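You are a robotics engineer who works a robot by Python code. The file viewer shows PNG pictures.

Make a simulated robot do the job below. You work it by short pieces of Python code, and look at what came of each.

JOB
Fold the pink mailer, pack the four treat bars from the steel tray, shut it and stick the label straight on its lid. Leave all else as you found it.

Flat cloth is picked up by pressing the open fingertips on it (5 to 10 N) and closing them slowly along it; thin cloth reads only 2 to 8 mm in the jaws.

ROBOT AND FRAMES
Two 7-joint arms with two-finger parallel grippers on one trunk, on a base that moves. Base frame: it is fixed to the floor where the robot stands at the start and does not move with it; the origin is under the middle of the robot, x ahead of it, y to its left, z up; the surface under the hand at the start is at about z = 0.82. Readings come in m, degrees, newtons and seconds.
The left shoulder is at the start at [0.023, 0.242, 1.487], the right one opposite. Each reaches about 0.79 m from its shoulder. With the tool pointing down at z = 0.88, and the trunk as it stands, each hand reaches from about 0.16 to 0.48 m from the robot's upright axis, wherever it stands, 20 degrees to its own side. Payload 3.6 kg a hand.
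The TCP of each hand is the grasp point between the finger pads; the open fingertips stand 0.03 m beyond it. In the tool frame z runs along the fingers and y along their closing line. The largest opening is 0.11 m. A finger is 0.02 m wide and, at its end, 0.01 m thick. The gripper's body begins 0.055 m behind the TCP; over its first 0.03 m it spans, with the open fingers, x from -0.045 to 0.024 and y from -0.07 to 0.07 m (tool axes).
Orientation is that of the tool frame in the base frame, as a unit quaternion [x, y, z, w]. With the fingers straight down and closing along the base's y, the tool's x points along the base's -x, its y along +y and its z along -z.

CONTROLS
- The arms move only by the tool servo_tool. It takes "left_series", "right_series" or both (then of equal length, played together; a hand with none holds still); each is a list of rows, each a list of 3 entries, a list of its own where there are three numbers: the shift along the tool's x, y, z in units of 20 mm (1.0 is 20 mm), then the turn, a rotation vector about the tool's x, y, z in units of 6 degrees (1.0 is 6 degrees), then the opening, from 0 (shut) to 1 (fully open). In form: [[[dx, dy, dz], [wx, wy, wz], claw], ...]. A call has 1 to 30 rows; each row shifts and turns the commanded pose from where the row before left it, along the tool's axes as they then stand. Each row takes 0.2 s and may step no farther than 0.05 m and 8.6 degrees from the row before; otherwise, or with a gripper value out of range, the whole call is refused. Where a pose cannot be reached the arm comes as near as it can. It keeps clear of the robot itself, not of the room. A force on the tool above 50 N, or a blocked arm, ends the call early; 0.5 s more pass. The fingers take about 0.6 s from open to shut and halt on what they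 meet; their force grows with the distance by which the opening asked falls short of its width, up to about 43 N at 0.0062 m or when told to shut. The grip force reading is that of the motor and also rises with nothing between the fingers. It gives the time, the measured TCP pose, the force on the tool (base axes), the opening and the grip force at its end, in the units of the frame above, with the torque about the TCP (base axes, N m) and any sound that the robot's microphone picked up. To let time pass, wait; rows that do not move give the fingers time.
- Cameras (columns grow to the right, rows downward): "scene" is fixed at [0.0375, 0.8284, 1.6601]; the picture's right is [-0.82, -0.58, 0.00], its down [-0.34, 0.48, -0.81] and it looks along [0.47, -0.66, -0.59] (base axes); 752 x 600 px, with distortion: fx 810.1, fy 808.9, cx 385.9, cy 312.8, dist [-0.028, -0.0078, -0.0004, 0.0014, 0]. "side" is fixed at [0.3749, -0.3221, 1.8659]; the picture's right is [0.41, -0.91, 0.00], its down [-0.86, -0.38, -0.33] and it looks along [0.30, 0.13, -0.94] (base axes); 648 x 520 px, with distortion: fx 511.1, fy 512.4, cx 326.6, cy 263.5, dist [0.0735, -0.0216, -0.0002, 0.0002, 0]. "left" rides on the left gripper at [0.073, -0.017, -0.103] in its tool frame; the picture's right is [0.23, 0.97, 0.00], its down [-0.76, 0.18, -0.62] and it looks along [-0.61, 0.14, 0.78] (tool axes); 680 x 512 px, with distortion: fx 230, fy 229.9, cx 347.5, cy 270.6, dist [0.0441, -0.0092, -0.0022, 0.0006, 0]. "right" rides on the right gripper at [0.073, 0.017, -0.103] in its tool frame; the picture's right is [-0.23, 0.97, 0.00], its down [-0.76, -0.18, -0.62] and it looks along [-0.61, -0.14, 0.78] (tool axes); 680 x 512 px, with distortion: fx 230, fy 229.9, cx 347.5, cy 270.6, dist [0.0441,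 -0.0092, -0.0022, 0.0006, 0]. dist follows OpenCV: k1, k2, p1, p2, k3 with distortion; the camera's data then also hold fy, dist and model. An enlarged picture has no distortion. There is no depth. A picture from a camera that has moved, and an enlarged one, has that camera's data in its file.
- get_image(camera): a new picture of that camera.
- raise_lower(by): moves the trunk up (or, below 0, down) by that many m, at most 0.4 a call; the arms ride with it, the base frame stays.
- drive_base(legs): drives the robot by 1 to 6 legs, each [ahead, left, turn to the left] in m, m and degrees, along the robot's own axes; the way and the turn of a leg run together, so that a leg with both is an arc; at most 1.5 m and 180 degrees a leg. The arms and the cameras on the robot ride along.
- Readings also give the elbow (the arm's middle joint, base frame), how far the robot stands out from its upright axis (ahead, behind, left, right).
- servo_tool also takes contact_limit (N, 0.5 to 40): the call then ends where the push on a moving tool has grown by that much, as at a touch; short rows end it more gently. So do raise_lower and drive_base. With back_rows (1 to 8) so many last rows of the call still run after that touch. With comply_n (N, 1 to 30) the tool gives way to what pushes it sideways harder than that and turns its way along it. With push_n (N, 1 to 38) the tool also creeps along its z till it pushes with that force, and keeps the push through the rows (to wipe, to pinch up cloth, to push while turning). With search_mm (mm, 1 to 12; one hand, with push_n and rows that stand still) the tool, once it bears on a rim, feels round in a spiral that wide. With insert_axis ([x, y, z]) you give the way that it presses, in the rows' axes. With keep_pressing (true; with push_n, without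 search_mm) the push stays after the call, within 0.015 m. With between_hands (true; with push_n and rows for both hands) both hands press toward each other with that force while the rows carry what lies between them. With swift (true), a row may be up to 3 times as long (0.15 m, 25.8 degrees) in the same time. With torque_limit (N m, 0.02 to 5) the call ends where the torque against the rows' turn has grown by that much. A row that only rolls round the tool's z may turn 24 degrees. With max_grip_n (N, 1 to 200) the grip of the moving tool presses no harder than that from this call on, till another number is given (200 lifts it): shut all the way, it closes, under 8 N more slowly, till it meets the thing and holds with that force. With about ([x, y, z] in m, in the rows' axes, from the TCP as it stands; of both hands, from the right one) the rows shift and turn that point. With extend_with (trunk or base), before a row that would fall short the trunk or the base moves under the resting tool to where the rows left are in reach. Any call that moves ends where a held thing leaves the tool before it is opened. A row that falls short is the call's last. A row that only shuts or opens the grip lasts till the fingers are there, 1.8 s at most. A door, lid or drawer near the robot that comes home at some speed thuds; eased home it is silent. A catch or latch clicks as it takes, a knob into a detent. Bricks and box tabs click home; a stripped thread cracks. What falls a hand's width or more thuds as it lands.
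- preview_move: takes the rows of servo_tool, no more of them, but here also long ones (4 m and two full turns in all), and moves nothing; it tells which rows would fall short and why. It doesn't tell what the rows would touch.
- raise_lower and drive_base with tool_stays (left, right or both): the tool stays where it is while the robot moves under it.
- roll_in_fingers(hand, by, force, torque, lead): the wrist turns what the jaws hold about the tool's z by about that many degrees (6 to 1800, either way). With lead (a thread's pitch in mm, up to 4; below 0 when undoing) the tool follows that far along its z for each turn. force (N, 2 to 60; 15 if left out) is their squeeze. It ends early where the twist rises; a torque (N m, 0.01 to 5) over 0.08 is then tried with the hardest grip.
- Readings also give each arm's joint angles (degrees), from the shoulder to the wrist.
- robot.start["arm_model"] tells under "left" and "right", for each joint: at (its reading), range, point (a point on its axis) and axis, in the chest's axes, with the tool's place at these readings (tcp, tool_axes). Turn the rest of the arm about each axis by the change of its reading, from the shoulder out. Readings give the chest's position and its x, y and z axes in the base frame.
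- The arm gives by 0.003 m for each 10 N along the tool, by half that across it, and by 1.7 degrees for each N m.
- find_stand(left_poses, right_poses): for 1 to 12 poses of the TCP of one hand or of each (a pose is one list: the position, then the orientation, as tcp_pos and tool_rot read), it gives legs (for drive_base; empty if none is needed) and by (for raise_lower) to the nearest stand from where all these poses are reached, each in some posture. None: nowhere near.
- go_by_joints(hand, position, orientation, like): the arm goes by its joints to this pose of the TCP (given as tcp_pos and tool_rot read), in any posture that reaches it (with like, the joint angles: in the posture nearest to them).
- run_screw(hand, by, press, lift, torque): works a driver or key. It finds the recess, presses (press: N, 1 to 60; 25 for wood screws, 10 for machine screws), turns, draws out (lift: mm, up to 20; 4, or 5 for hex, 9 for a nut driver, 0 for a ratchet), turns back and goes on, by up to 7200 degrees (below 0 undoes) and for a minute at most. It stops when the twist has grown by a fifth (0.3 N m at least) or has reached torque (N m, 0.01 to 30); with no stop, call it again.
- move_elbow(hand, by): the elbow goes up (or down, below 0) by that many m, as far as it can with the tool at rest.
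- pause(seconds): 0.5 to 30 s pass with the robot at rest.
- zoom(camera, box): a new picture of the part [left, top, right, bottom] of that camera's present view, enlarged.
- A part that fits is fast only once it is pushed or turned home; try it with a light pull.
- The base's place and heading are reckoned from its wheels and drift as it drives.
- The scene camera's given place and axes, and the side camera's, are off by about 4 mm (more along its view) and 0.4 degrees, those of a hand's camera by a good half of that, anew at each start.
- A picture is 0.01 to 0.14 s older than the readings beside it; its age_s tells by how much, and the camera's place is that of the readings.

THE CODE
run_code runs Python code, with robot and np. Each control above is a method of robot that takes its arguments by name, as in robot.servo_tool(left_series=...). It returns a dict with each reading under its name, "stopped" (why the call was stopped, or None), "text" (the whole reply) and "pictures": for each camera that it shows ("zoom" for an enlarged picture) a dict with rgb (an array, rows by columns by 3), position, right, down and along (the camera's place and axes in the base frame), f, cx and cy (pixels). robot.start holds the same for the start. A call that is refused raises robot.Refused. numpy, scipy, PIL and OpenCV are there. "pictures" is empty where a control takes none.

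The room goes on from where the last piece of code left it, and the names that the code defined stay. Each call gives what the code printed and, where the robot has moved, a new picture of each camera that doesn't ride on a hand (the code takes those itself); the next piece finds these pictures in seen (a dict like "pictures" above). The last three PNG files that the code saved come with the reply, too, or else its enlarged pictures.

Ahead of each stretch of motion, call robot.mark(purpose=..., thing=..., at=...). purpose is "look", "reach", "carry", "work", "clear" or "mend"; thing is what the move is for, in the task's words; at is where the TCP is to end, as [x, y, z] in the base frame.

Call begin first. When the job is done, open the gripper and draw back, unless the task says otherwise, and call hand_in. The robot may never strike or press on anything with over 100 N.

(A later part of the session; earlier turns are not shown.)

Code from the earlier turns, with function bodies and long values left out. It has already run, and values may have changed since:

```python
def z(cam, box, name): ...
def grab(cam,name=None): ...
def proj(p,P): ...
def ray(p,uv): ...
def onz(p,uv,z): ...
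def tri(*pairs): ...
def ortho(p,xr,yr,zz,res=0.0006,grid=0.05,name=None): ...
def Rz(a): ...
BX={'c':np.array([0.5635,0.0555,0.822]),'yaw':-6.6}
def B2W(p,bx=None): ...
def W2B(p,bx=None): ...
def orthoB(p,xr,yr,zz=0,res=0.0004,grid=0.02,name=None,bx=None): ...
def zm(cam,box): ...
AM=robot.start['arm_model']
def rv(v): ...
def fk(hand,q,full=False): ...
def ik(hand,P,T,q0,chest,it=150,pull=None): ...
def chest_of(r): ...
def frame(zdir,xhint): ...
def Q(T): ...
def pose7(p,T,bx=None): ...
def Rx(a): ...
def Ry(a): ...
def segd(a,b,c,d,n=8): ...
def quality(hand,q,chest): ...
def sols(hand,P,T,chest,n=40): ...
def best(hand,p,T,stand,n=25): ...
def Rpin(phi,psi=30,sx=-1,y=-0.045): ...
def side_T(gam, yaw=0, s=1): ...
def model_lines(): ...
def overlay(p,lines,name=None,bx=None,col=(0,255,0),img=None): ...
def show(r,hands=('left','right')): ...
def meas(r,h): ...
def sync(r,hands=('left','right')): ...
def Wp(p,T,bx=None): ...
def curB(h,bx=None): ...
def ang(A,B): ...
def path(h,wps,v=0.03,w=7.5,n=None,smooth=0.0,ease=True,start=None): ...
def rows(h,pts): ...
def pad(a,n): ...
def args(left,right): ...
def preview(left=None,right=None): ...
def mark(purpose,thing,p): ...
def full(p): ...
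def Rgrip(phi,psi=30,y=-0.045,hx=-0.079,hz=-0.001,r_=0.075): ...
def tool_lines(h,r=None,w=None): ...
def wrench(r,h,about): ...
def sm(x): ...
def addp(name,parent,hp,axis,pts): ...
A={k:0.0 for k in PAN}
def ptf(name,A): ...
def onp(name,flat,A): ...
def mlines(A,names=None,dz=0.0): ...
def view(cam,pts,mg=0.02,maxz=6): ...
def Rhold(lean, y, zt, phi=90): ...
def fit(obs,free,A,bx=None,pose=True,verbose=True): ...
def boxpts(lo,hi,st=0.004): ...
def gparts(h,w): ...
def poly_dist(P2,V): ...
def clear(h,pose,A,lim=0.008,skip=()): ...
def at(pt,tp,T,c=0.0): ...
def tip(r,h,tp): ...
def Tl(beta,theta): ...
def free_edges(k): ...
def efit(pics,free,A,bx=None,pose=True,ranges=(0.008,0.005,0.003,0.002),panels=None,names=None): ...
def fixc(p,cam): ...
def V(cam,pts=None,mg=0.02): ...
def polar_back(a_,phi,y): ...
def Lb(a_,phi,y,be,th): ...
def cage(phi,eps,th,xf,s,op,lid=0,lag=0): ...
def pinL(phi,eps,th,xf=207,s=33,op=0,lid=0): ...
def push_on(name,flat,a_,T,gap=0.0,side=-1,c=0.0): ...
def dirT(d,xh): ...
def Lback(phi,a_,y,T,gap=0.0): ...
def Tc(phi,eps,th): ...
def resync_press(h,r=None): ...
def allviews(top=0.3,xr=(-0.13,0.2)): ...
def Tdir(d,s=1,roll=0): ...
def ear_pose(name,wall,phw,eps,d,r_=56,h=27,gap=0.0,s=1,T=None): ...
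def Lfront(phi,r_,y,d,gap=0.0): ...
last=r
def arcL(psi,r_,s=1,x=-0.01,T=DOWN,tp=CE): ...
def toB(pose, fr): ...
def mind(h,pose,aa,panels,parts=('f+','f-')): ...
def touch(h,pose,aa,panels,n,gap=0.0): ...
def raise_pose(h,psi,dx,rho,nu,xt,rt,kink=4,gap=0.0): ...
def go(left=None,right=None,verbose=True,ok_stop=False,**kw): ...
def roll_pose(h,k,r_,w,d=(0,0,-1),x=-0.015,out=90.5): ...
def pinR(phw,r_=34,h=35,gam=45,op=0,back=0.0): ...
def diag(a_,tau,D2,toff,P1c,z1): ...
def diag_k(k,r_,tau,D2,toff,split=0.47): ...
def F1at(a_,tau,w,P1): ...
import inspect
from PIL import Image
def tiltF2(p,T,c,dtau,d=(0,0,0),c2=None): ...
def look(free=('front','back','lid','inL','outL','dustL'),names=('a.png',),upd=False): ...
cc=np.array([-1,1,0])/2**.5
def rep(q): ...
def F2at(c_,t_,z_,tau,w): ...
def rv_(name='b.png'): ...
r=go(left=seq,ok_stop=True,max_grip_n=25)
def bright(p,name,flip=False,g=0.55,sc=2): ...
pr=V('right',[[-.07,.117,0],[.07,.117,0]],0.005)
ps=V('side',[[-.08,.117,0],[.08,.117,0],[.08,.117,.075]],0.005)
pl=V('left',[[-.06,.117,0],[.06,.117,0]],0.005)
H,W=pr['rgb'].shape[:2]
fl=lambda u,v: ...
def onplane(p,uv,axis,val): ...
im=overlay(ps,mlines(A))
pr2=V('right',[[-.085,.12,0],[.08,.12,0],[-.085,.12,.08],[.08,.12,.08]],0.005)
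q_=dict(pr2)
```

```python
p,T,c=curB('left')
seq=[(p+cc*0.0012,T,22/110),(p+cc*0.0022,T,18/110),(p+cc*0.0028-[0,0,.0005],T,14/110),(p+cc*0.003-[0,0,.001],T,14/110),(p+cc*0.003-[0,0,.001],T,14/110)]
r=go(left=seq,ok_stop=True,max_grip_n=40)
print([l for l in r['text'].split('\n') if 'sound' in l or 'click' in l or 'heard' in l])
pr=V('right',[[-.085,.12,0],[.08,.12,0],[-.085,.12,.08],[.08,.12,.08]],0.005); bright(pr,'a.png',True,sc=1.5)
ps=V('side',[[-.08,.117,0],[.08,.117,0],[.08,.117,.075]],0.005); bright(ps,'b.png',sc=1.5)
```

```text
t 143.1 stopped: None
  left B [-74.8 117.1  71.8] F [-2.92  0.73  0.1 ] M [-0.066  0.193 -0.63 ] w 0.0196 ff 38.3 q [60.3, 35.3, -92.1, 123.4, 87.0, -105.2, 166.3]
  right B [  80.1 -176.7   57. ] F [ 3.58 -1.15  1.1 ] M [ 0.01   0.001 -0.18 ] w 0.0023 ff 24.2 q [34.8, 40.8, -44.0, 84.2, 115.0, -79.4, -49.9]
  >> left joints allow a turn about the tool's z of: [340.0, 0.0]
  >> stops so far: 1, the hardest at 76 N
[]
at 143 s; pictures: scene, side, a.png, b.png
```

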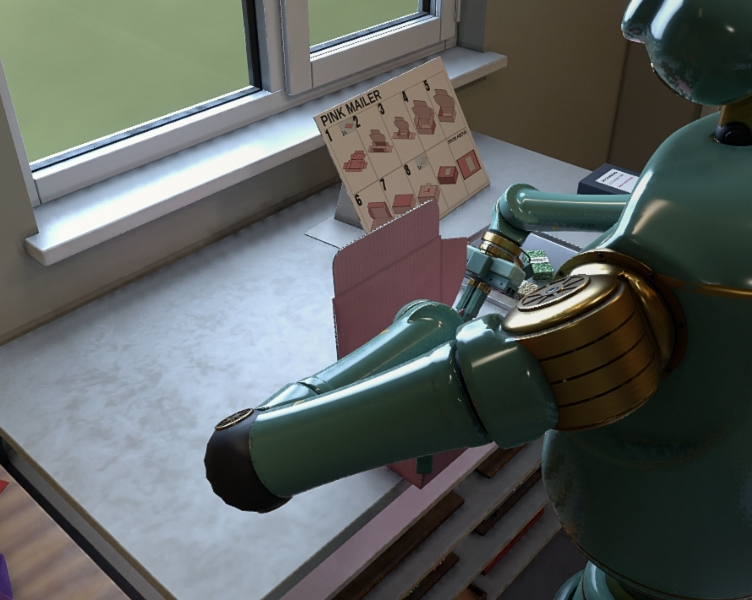

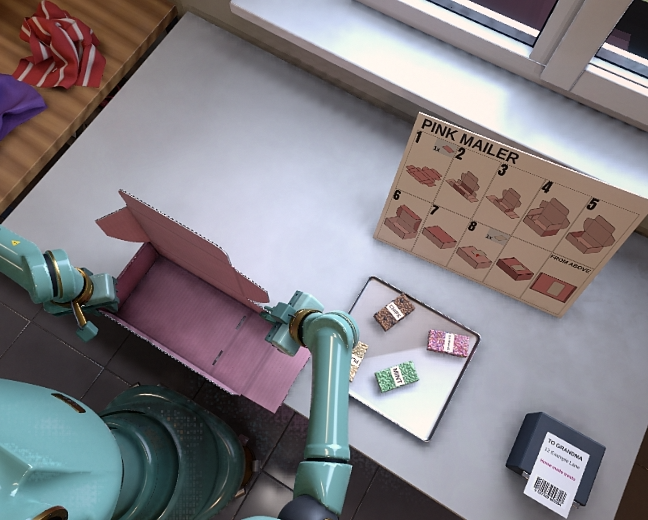

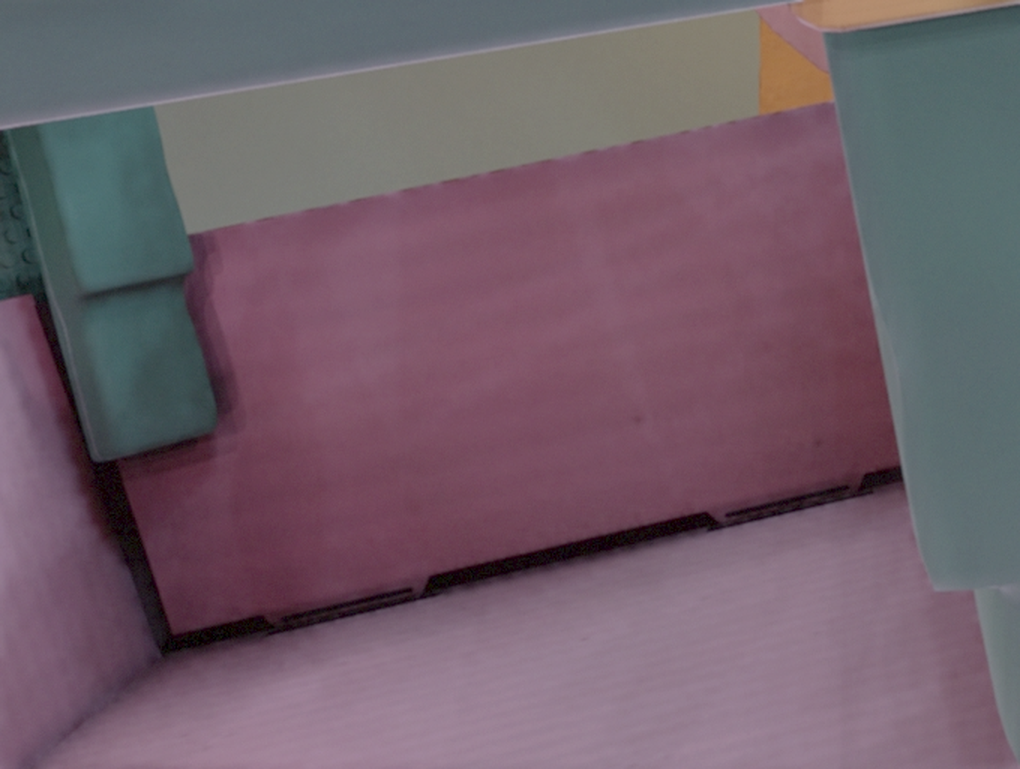

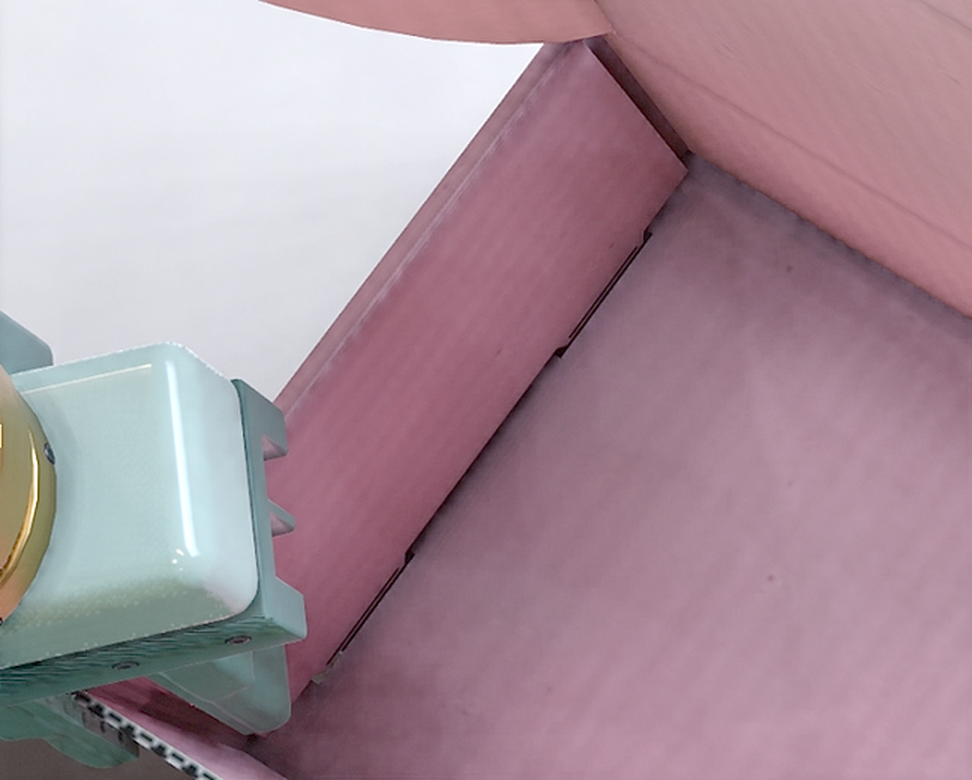

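```python
from scipy.spatial import cKDTree
A.update(topL=60,inL=118)
b,a=look(free=('front','back','lid','dustL'),upd=True)
sync(last,('right',))
def gpts(h,q):
    p,T,c=q; return np.vstack([G@T.T+p for G in gparts(h,c*.11).values()])
Pm,Tm=meas(last,'left'); qL=(W2B(Pm),Rz(BX['yaw']).T@Tm,0.0196/.11)
treeL=cKDTree(gpts('left',qL))
res=[]
for x_ in (10,20,30,40):
  for yaw in (0,20,35,50,70,90):
    for al in (12,18,24,30):
      for be in (-8,0,8):
        d=np.array([np.tan(np.radians(be)),np.tan(np.radians(al)),-1]); T=frame(d,[-np.cos(np.radians(yaw)),-np.sin(np.radians(yaw)),0])
        q_=at([x_/1000,.119,.079],[0,0,.03],T,0)
        dl=treeL.query(gpts('right',q_))[0].min()*1000
        if dl<10: continue
        cl=clear('right',q_,A,0.02,skip=('topL','inL','outL','feL','beL'))
        res.append((min([dl]+list(cl.values())),x_,yaw,al,be,round(dl,1),cl))
res.sort(key=lambda t:-t[0]+t[3]*0.4)
for t_ in res[:15]: print(t_)
```

```text
shift [-0.5  1. ] dyaw 0.4 {'front': 86.6, 'back': 87.4, 'lid': -0.5, 'dustL': 47.9} n 396 med 0.41
(np.float64(0.0), 40, 35, 12, -8, np.float64(13.2), {'f+/dustL': np.float64(11.1), 'f-/lid': np.float64(14.2), 'f-/dustL': np.float64(13.8), 'body/lid': np.float64(0.0), 'body/dustL': np.float64(0.0), 'wrist/lid': np.float64(0.0), 'wrist/tuck': np.float64(0.0), 'wrist/dustL': np.float64(3.9)})
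(np.float64(0.0), 40, 50, 12, -8, np.float64(12.1), {'f+/dustL': np.float64(13.6), 'f-/lid': np.float64(13.2), 'f-/dustL': np.float64(12.9), 'body/lid': np.float64(0.0), 'body/tuck': np.float64(19.4), 'body/dustL': np.float64(0.0), 'wrist/lid': np.float64(0.0), 'wrist/tuck': np.float64(0.0), 'wrist/dustL': np.float64(3.6)})
(np.float64(0.0), 30, 35, 18, -8, np.float64(10.6), {'body/lid': np.float64(0.0), 'body/dustL': np.float64(0.0), 'wrist/lid': np.float64(0.0), 'wrist/tuck': np.float64(0.0), 'wrist/dustL': np.float64(9.3)})
(np.float64(0.0), 30, 50, 18, -8, np.float64(10.8), {'body/lid': np.float64(0.0), 'body/dustL': np.float64(0.0), 'wrist/lid': np.float64(0.0), 'wrist/tuck': np.float64(0.0), 'wrist/dustL': np.float64(9.3)})
(np.float64(0.0), 40, 35, 18, -8, np.float64(19.8), {'f+/dustL': np.float64(12.6), 'f-/lid': np.float64(14.5), 'f-/dustL': np.float64(14.9), 'body/lid': np.float64(0.0), 'body/tuck': np.float64(19.4), 'body/dustL': np.float64(0.0), 'wrist/lid': np.float64(0.0), 'wrist/tuck': np.float64(0.0), 'wrist/dustL': np.float64(2.7)})
(np.float64(0.0), 40, 50, 18, -8, np.float64(17.6), {'f+/dustL': np.float64(14.9), 'f-/lid': np.float64(13.5), 'f-/dustL': np.float64(13.7), 'body/lid': np.float64(0.0), 'body/tuck': np.float64(19.5), 'body/dustL': np.float64(0.0), 'wrist/lid': np.float64(0.0), 'wrist/tuck': np.float64(0.0), 'wrist/dustL': np.float64(2.6)})
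(np.float64(0.0), 30, 35, 24, -8, np.float64(14.1), {'body/lid': np.float64(0.0), 'body/dustL': np.float64(2.6), 'wrist/lid': np.float64(0.0), 'wrist/tuck': np.float64(0.0)})
(np.float64(0.0), 40, 20, 24, -8, np.float64(10.8), {'f+/dustL': np.float64(11.7), 'f-/lid': np.float64(17.1), 'f-/dustL': np.float64(16.1), 'body/lid': np.float64(0.0), 'body/tuck': np.float64(16.5), 'body/dustL': np.float64(0.0), 'wrist/lid': np.float64(0.0), 'wrist/tuck': np.float64(0.0), 'wrist/dustL': np.float64(14.6)})
(np.float64(0.0), 40, 35, 24, -8, np.float64(19.0), {'f+/dustL': np.float64(14.2), 'f-/lid': np.float64(14.9), 'f-/dustL': np.float64(15.5), 'body/lid': np.float64(0.0), 'body/tuck': np.float64(16.9), 'body/dustL': np.float64(0.0), 'wrist/lid': np.float64(0.0), 'wrist/tuck': np.float64(0.0), 'wrist/dustL': np.float64(14.7)})
(np.float64(0.0), 40, 50, 24, -8, np.float64(12.9), {'f+/dustL': np.float64(15.6), 'f-/lid': np.float64(13.8), 'f-/dustL': np.float64(14.2), 'body/lid': np.float64(0.0), 'body/tuck': np.float64(19.3), 'body/dustL': np.float64(0.5), 'wrist/lid': np.float64(0.0), 'wrist/tuck': np.float64(0.0), 'wrist/dustL': np.float64(14.9)})
(np.float64(0.0), 20, 20, 30, -8, np.float64(13.0), {'body/lid': np.float64(0.0), 'body/dustL': np.float64(13.5), 'wrist/lid': np.float64(5.0), 'wrist/tuck': np.float64(0.0)})
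(np.float64(0.0), 30, 20, 30, -8, np.float64(16.2), {'body/lid': np.float64(0.0), 'body/dustL': np.float64(6.8), 'wrist/lid': np.float64(0.0), 'wrist/tuck': np.float64(0.0)})
(np.float64(0.0), 30, 35, 30, -8, np.float64(12.5), {'body/lid': np.float64(0.0), 'body/dustL': np.float64(10.1), 'wrist/lid': np.float64(0.0), 'wrist/tuck': np.float64(0.0)})
(np.float64(0.0), 40, 20, 30, -8, np.float64(16.9), {'f+/dustL': np.float64(13.4), 'f-/lid': np.float64(17.6), 'f-/dustL': np.float64(16.5), 'body/lid': np.float64(0.0), 'body/tuck': np.float64(18.6), 'body/dustL': np.float64(0.1), 'wrist/lid': np.float64(0.0), 'wrist/tuck': np.float64(0.0)})
(np.float64(0.0), 40, 35, 30, -8, np.float64(18.8), {'f+/dustL': np.float64(15.3), 'f-/lid': np.float64(15.4), 'f-/dustL': np.float64(16.0), 'body/lid': np.float64(0.0), 'body/tuck': np.float64(17.7), 'body/dustL': np.float64(3.4), 'wrist/lid': np.float64(0.0), 'wrist/tuck': np.float64(0.0)})
at 143 s; pictures: a.png
```

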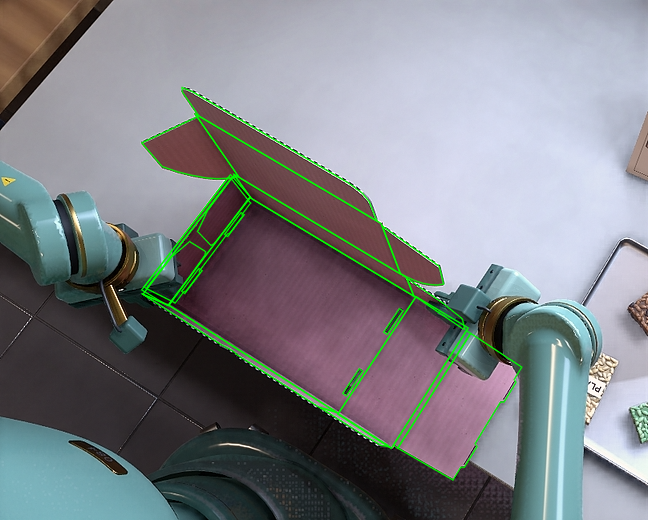

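```python
def pressL(h,dz,be=7,x=0.012,ytip=0.126,ztop=0.0785):
    s=1 if h=='right' else -1
    T=Tdir([0,s*np.cos(np.radians(be)),-np.sin(np.radians(be))])
    return at([x,s*ytip,ztop+dz/1000-0.008*np.sin(np.radians(be))],[0,-s*0.01,0.03],T,0)
p0,T0,c0=curB('right'); print(p0*1000,T0.round(2))
w1=(p0,T0,16/110)
w2=(p0-T0[:,2]*0.045+[0,0,0.012],T0,16/110)
Tm_=frame([0,0.80,-0.6],[-0.6,-0.5,-0.6])
w3=(np.array([0.045,-0.165,0.125]),Tm_,0.0)
qa=pressL('right',14); w4=(np.array([0.012,-0.04,0.122]),Tdir([0,.95,-.3]),0)
Rp=[w1,w1]+path('right',[w2,w3,w4,(qa[0]-[0,.03,-.002],qa[1],0),qa,pressL('right',4)],v=0.035,w=8,start=w1)
print(len(Rp))
for i,q_ in enumerate(Rp): print(i,(q_[0]*1000).round(0),round(q_[2]*110),clear('right',q_,A,0.012),round(treeL.query(gpts('right',q_))[0].min()*1000))
preview(right=Rp+[pressL('right',-6)]);
```

```text
[  79.31411048 -178.22834425   57.        ] [[-0.02 -1.   -0.01]
 [-0.71  0.01  0.71]
 [-0.71  0.03 -0.71]]
21
0 [  79. -178.   57.] 16 {'f+/beR': np.float64(5.6), 'f-/beR': np.float64(5.7)} 247
1 [  79. -178.   57.] 16 {'f+/beR': np.float64(5.6), 'f-/beR': np.float64(5.7)} 247
2 [  80. -188.   71.] 16 {'f+/beR': np.float64(5.9), 'f-/beR': np.float64(5.8)} 252
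3 [  80. -208.   98.] 16 {} 263
4 [  73. -202.  105.] 13 {} 253
5 [  66. -192.  110.] 10 {} 241
6 [  59. -183.  115.] 6 {'f-/dustR': np.float64(9.9)} 230
7 [  52. -173.  120.] 3 {} 219
8 [  45. -163.  125.] 0 {} 208
9 [  40. -146.  125.] 0 {'body/dustR': np.float64(6.8)} 190
10 [  35. -129.  124.] 0 {'body/dustR': np.float64(0.0)} 173
11 [  31. -111.  124.] 0 {'body/dustR': np.float64(0.0)} 154
12 [ 26. -94. 123.] 0 {'body/dustR': np.float64(3.0)} 135
13 [ 22. -77. 123.] 0 {'body/dustR': np.float64(9.1)} 117
14 [ 17. -59. 122.] 0 {} 100
15 [ 12. -42. 122.] 0 {} 83
16 [ 12. -10. 118.] 0 {} 60
17 [ 12.  23. 113.] 0 {} 37
18 [ 12.  57. 109.] 0 {} 21
19 [ 12.  91. 106.] 0 {} 16
20 [12. 97. 95.] 0 {'f-/outL': np.float64(8.2), 'f-/topL': np.float64(4.6), 'f-/inL': np.float64(5.9)} 22
every row is in reach
at 143 s; pictures: scene, side
```

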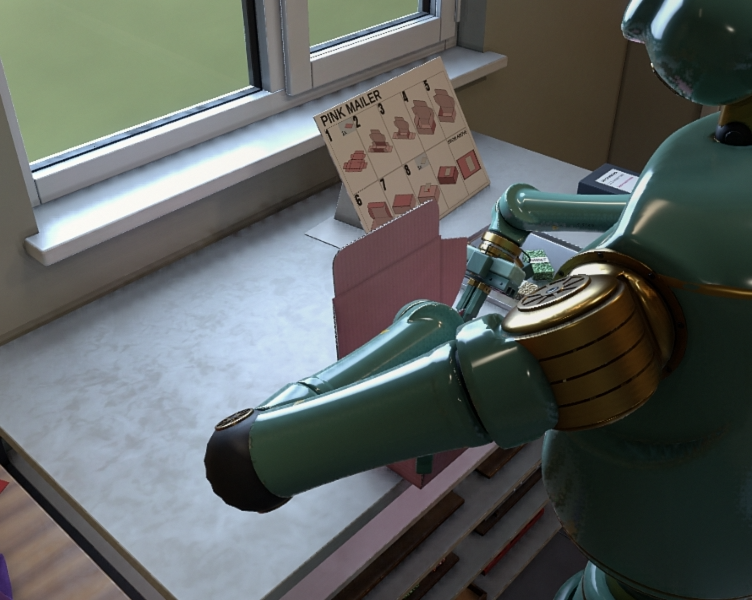

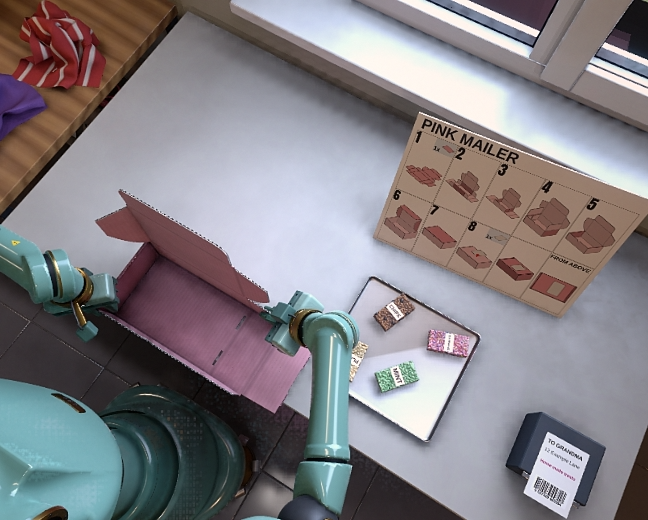

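```python
w3=(np.array([0.022,-0.170,0.122]),Tm_,0.0)
qa=pressL('right',14,x=.018); w4=(np.array([0.014,-0.04,0.120]),Tdir([0,.95,-.3]),0)
Rp=[w1,w1]+path('right',[w2,w3,w4,(qa[0]-[0,.03,-.002],qa[1],0),qa,pressL('right',4,x=.018)],v=0.035,w=8,start=w1)
for i,q_ in enumerate(Rp): print(i,(q_[0]*1000).round(0),round(q_[2]*110),clear('right',q_,A,0.012),round(treeL.query(gpts('right',q_))[0].min()*1000))
```

```text
0 [  79. -178.   57.] 16 {'f+/beR': np.float64(5.6), 'f-/beR': np.float64(5.7)} 247
1 [  79. -178.   57.] 16 {'f+/beR': np.float64(5.6), 'f-/beR': np.float64(5.7)} 247
2 [  80. -188.   71.] 16 {'f+/beR': np.float64(5.9), 'f-/beR': np.float64(5.8)} 252
3 [  80. -208.   98.] 16 {} 263
4 [  69. -203.  105.] 13 {} 252
5 [  57. -194.  109.] 10 {} 239
6 [  45. -186.  114.] 6 {} 227
7 [  33. -178.  118.] 3 {} 215
8 [  22. -168.  122.] 0 {} 204
9 [  21. -150.  122.] 0 {} 187
10 [  20. -132.  121.] 0 {'body/dustR': np.float64(10.5)} 170
11 [  19. -114.  121.] 0 {'body/dustR': np.float64(10.4)} 152
12 [ 17. -96. 121.] 0 {'body/dustR': np.float64(11.7)} 134
13 [ 16. -78. 121.] 0 {} 116
14 [ 15. -60. 120.] 0 {} 100
15 [ 14. -42. 120.] 0 {} 84
16 [ 15. -10. 116.] 0 {} 62
17 [ 16.  23. 112.] 0 {} 40
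18 [ 18.  57. 108.] 0 {} 25
19 [ 18.  91. 106.] 0 {} 22
20 [18. 97. 95.] 0 {'f-/outL': np.float64(8.2), 'f-/topL': np.float64(4.6), 'f-/inL': np.float64(5.9)} 26
at 143 s; pictures: none, as the robot has not moved
```

```python
def armtrack(h,L,r=None,show_=True,every=3):
    r=r or last; ch=chest_of(r); q=np.array(r[h+'_joint angles'],float); out=[]
    for i,(p,T,c) in enumerate(L):
        q,e=ik(h,B2W(p),Rz(BX['yaw'])@T,q,ch)
        _,_,ax,pt=fk(h,q,True); W=W2B(pt@ch[1].T+ch[0]); out.append((q,e,W))
        if show_ and (i%every==0 or i==len(L)-1): print(i,q.round(0),round(e*1000,1),'elbow',(W[3]*1000).round(0),'j5',(W[4]*1000).round(0),'j6',(W[5]*1000).round(0),'j7',(W[6]*1000).round(0))
    return out
o=armtrack('right',Rp); print(np.array(AM['right']['range']).T)
```

```text
0 [ 35.  41. -44.  84. 115. -79. -50.] 0.0 elbow [-180. -425.  240.] j5 [ -91. -403.  211.] j6 [  82. -313.  191.] j7 [  81. -274.  152.]
3 [ 36.  47. -42.  88. 121. -83. -47.] 0.0 elbow [-184. -450.  262.] j5 [ -92. -430.  241.] j6 [  83. -342.  232.] j7 [  82. -304.  193.]
6 [ 33.  51. -44.  98. 123. -75. -26.] 0.0 elbow [-205. -468.  269.] j5 [-116. -438.  247.] j6 [  48. -331.  236.] j7 [  47. -289.  200.]
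9 [ 31.  52. -47. 104. 123. -67.  -6.] 0.0 elbow [-213. -469.  266.] j5 [-127. -430.  242.] j6 [  25. -307.  228.] j7 [  23. -262.  197.]
12 [ 32.  46. -51. 101. 126. -61.  10.] 0.0 elbow [-200. -444.  245.] j5 [-119. -399.  219.] j6 [  25. -267.  204.] j7 [  23. -217.  180.]
15 [ 31.  39. -54. 100. 127. -52.  25.] 0.0 elbow [-195. -417.  223.] j5 [-119. -365.  195.] j6 [  15. -223.  178.] j7 [  14. -170.  161.]
18 [ 29.  22. -54.  87. 127. -49.  16.] 0.0 elbow [-187. -331.  180.] j5 [-114. -275.  149.] j6 [  18. -131.  135.] j7 [ 18. -77. 127.]
20 [ 29.  15. -55.  80. 126. -49.  12.] 0.0 elbow [-182. -293.  172.] j5 [-112. -236.  137.] j6 [ 18. -91. 118.] j7 [ 18. -36. 112.]
[[ -66.  -23. -147.    2. -164. -164. -172.]
 [ 170.  147.  147.  144.  164.  164.  172.]]
at 143 s; pictures: none, as the robot has not moved
```

```python
mark('reach','pink mailer: top of the left wall',Rp[-1][0])
r=go(right=Rp,max_grip_n=200)
b,a=look(free=('front','back','lid','dustL'),upd=True)
pr=V('right',[[-.085,.12,0],[.08,.12,0],[-.085,.12,.1],[.08,.12,.1]],0.005); bright(pr,'b.png',False,sc=1.5)
```

```text
t 148.2 stopped: None
  left B [-74.3 117.9  70.4] F [0.89 0.92 1.1 ] M [0.027 0.024 0.03 ] w 0.0161 ff 13.9 q [60.4, 35.3, -92.1, 123.2, 87.2, -105.3, 166.8]
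  right B [18.8 98.2 94.4] F [-0.2  -0.83  0.  ] M [-0.011  0.009  0.01 ] w 0.0003 ff 33.1 q [28.9, 14.5, -54.1, 80.4, 126.0, -49.5, 13.1]
  >> right joints allow a turn about the tool's z of: [180.0, -190.0]
  >> stops so far: 1, the hardest at 76 N
shift [-2.9 12.3] dyaw 1.89 {'front': 90.5, 'back': 78.2, 'lid': 6.7, 'dustL': 56.5} n 105 med 1.44
at 148 s; pictures: scene, side, a.png, b.png
```

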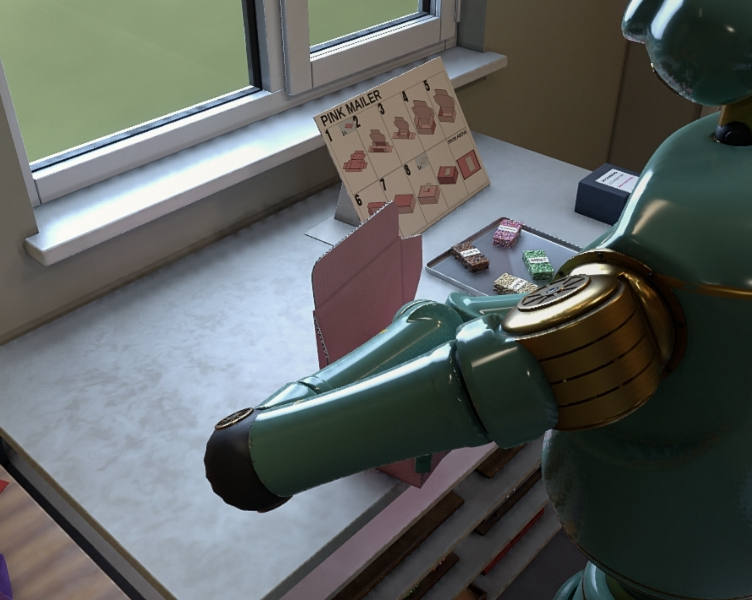

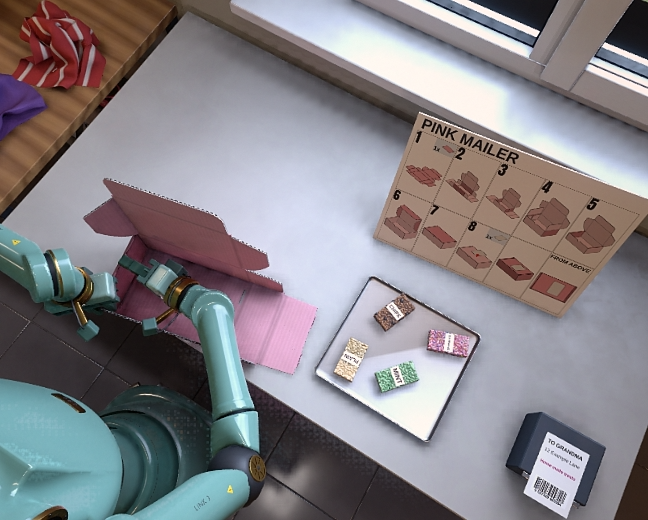

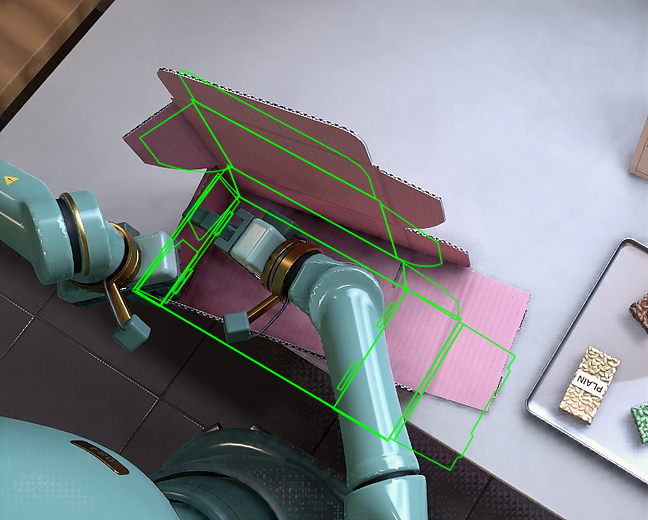

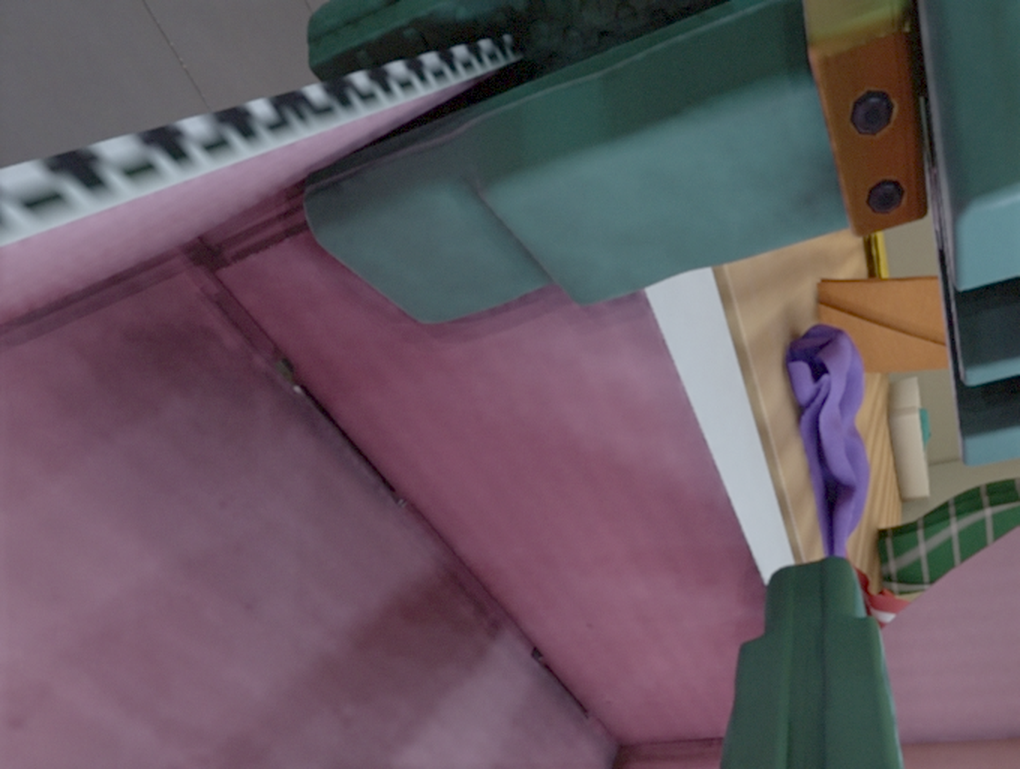

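```python
print(r['text'][-330:])
# restart the fit from a guess: rotated about the left grip
b0={'c':B2W([0,0,0]),'yaw':BX['yaw']}
pivW=np.array(r['left_tcp_pos']); yaw0=-6.9+12.5
c_=pivW-Rz(yaw0)@np.array([-0.075,0.1185,0]); c_[2]=0.822
A.update(front=87,back=86,lid=-1,dustL=55,topL=75,inL=105)
ps=V('side',[[-.11,.2,0],[-.11,-.3,0],[.15,-.3,0],[.14,.22,.3],[.16,-.2,.3]],0.01); pc=V('scene',[[-.11,.2,0],[.12,.22,.3],[.16,-.2,.3]],0.01)
b,a=efit([ps,pc],['front','back','lid','dustL'],A,bx={'c':c_,'yaw':yaw0},ranges=(0.015,0.01,0.006,0.004,0.002),names=['a.png','c.png'])
```

```text
the tool's z of: [180.0, -190.0]
trunk travel left (down, up): [-0.383, 0.38]
robot x, y, heading: [0.1177, 0.1058, -6.9]
stands out: [0.443, 0.321, 0.459, 0.373]
chest position: [0.1487, 0.1028, 1.2694]
chest axes: [[0.9897, -0.116, -0.084], [0.1164, 0.9932, 0.0], [0.0835, -0.0097, 0.9965]]
stops so far: 1, the hardest at 76 N
shift [28.6  4.1] dyaw 9.63 {'front': 105.3, 'back': 87.1, 'lid': 0.1, 'dustL': 49.1} n 452 med 0.57
at 148 s; pictures: a.png, c.png
```

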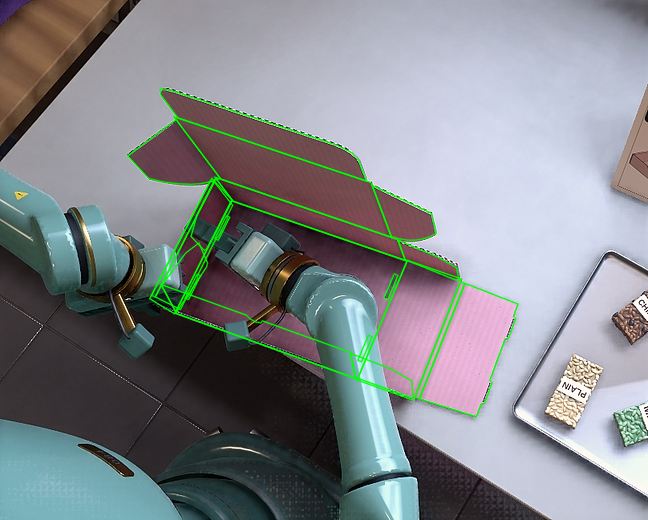

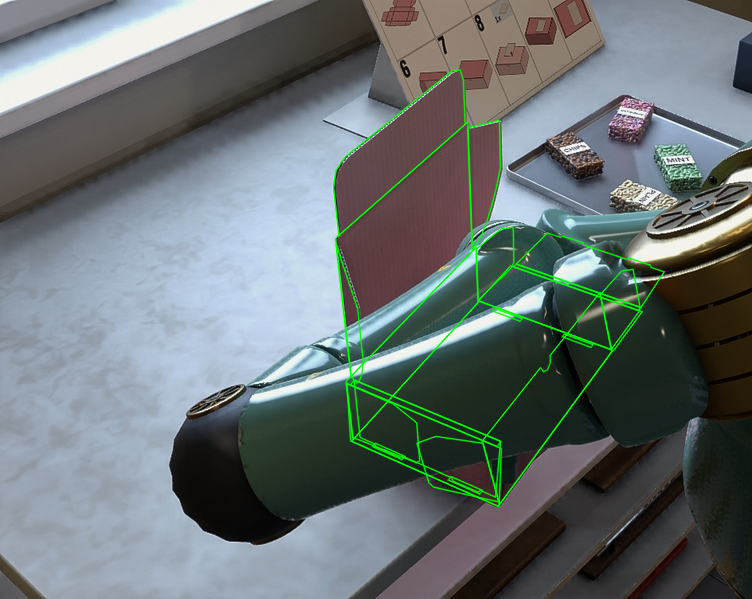

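```python
BX.update(b); a['front']=87; A.update(a); print(BX)
b,a=efit([ps,pc],['front'],A,ranges=(0.003,0.002)); BX.update(b);A.update(a)
pr=V('right',[[-.07,.117,0],[.07,.117,0]],0.008); bright(pr,'a.png',False,sc=2)
pr2=V('right',[[-.085,.12,0],[.08,.12,0],[-.085,.12,.09],[.08,.12,.09]],0.005); q_=dict(pr2); q_['rgb']=np.clip(255*(pr2['rgb']/255.)**0.55*1.15,0,255).astype(np.uint8)
Image.fromarray(overlay(q_,mlines(dict(A,topL=90,inL=90)))).resize((1360,1026),Image.LANCZOS).save('b.png')
ps2=V('side',[[-.08,.117,0],[.08,.117,0],[.08,.117,.075],[-.08,.117,.075]],0.01); bright(ps2,'c.png',sc=2)
print(curB('right')[0]*1000, clear('right',curB('right'),A,0.015))
```

```text
{'c': array([0.51813359, 0.07101649, 0.822     ]), 'yaw': np.float64(4.4793551286210835)}
shift [0.  0.1] dyaw -0.01 {'front': 98.3} n 454 med 0.55
[ 8.53027233 79.88607213 95.10658707] {'f-/outL': np.float64(14.1), 'f-/topL': np.float64(9.2), 'f-/inL': np.float64(8.7)}
at 148 s; pictures: a.png, b.png, c.png
```

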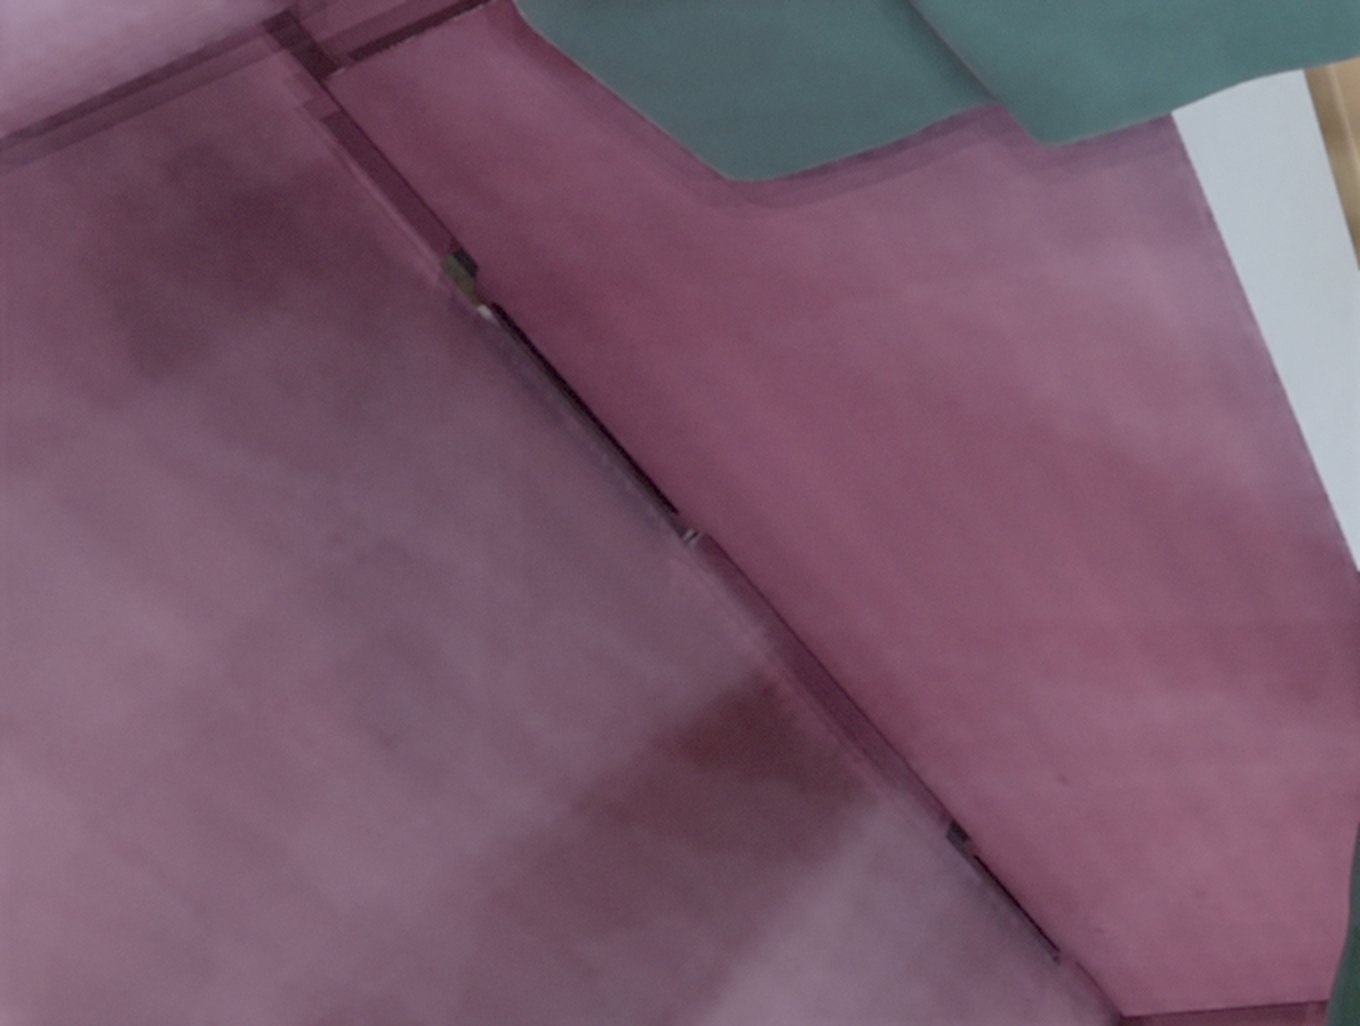

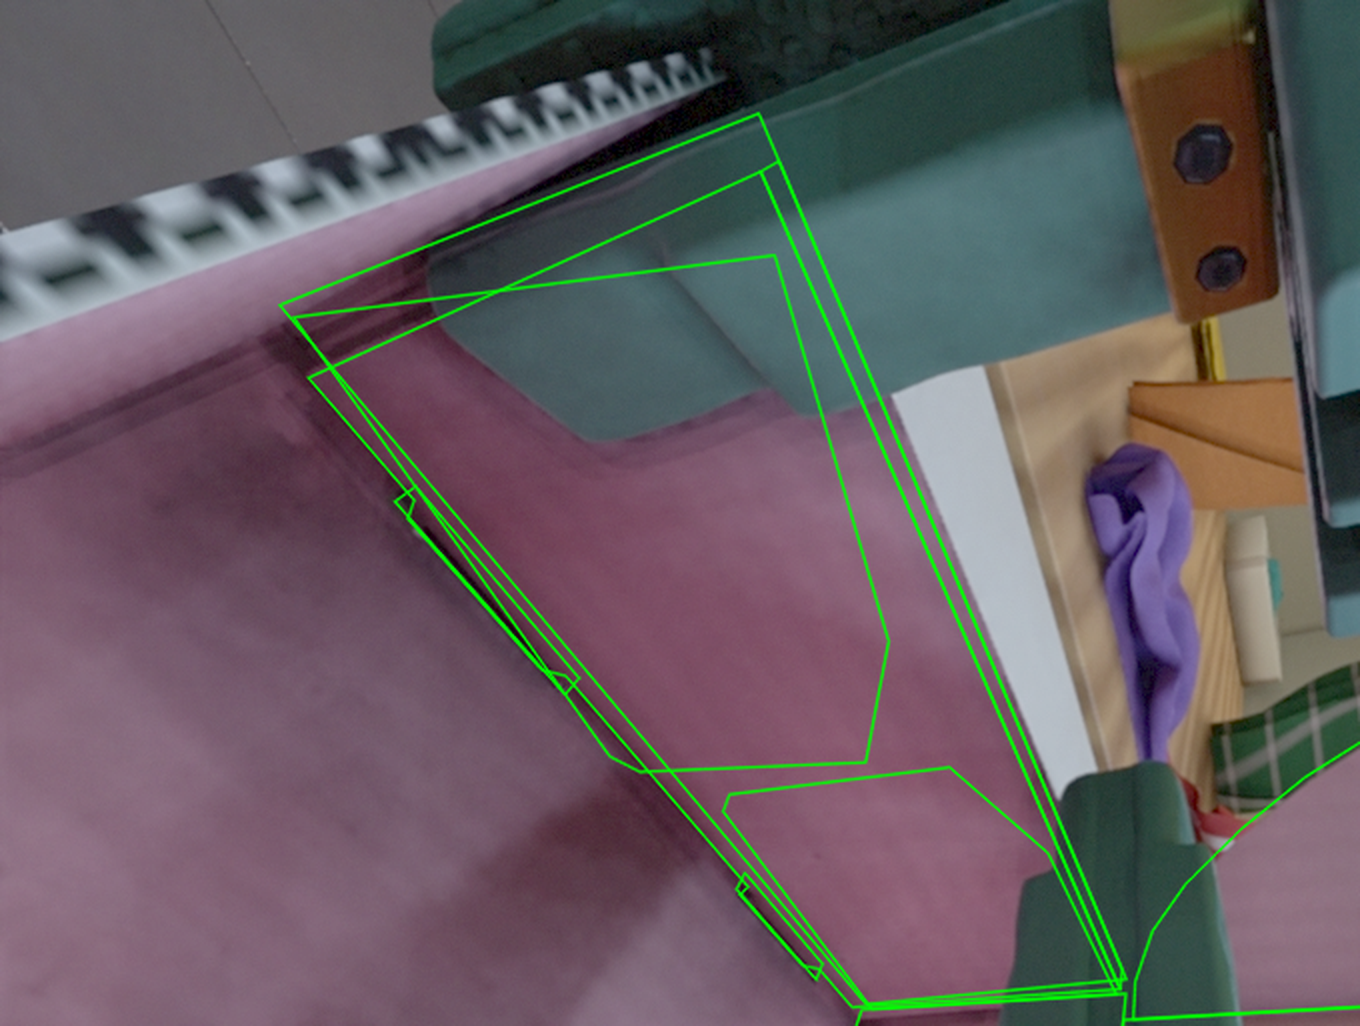

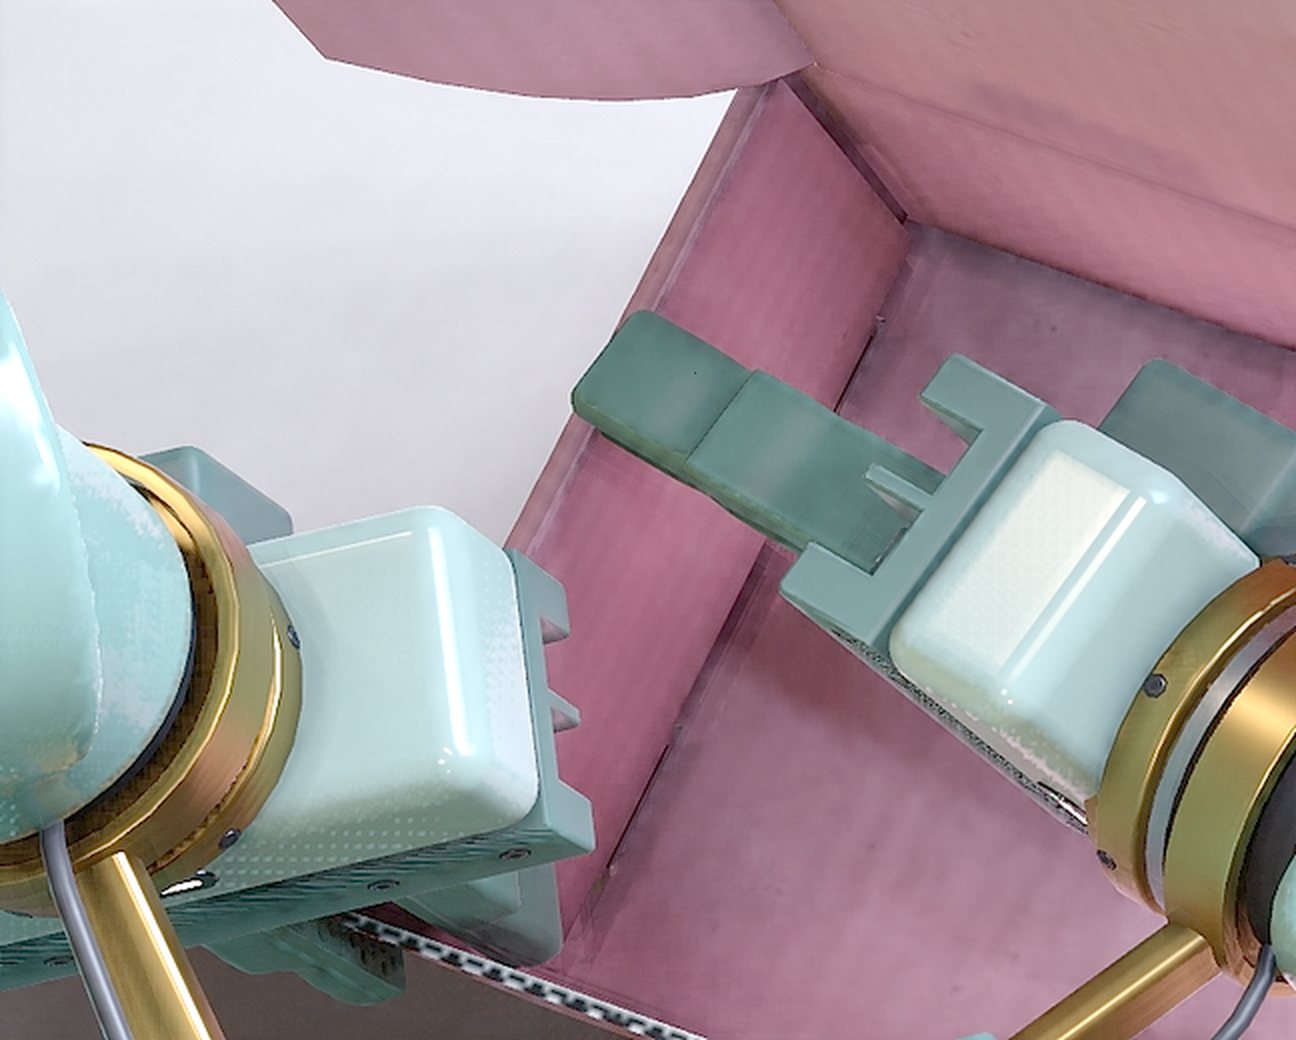

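```python
A['front']=87
p,T,c=curB('right'); tipl=p+T@np.array([0,-0.01,0.03]); print(tipl*1000)
d=np.array([0.008,0.125-tipl[1],-0.002])
L=[(p+d*0.55,T,0),(p+d,T,0)]+[(p+d-[0,0,dz/1000],T,0) for dz in (3,6,9,12,15)]
mark('work','pink mailer: press the left tabs home',L[-2][0])
r=go(right=L,ok_stop=True,contact_limit=28)
print([l for l in r['text'].split('\n') if not l.startswith(('left_','right_'))])
pr=V('right',[[-.07,.117,0],[.07,.117,0],[.03,.12,.085]],0.008); bright(pr,'a.png',False,sc=2)
Pm,Tm=meas(r,'right'); print((W2B(Pm+Tm@np.array([0,-.01,.03]))*1000).round(1))
```

```text
[ 14.22722675 107.86975367  81.52504525]
t 150.3 stopped: None
  left B [-77.8 118.4  70.3] F [2.76 1.99 0.3 ] M [ 0.045  0.067 -0.08 ] w 0.016 ff 13.8 q [60.3, 35.5, -92.0, 123.0, 87.1, -105.0, 166.4]
  right B [16.2 96.7 86. ] F [-4.08 -2.19 19.2 ] M [ 0.385 -0.211  0.06 ] w 0.0003 ff 33.4 q [29.0, 9.8, -52.9, 74.1, 127.4, -51.4, 9.1]
  >> right joints allow a turn about the tool's z of: [190.0, -190.0]
  >> stops so far: 1, the hardest at 76 N
['t: 150.3', "right joints allow a turn about the tool's z of: [190.0, -190.0]", 'trunk travel left (down, up): [-0.383, 0.38]', 'robot x, y, heading: [0.1177, 0.1057, -6.9]', 'stands out: [0.449, 0.321, 0.459, 0.349]', 'chest position: [0.1477, 0.1037, 1.2693]', 'chest axes: [[0.9898, -0.1161, -0.0827], [0.1165, 0.9932, 0.0005], [0.082, -0.0102, 0.9966]]', 'stops so far: 1, the hardest at 76 N']
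[ 21.8 124.9  72.8]
at 150 s; pictures: scene, side, a.png
```

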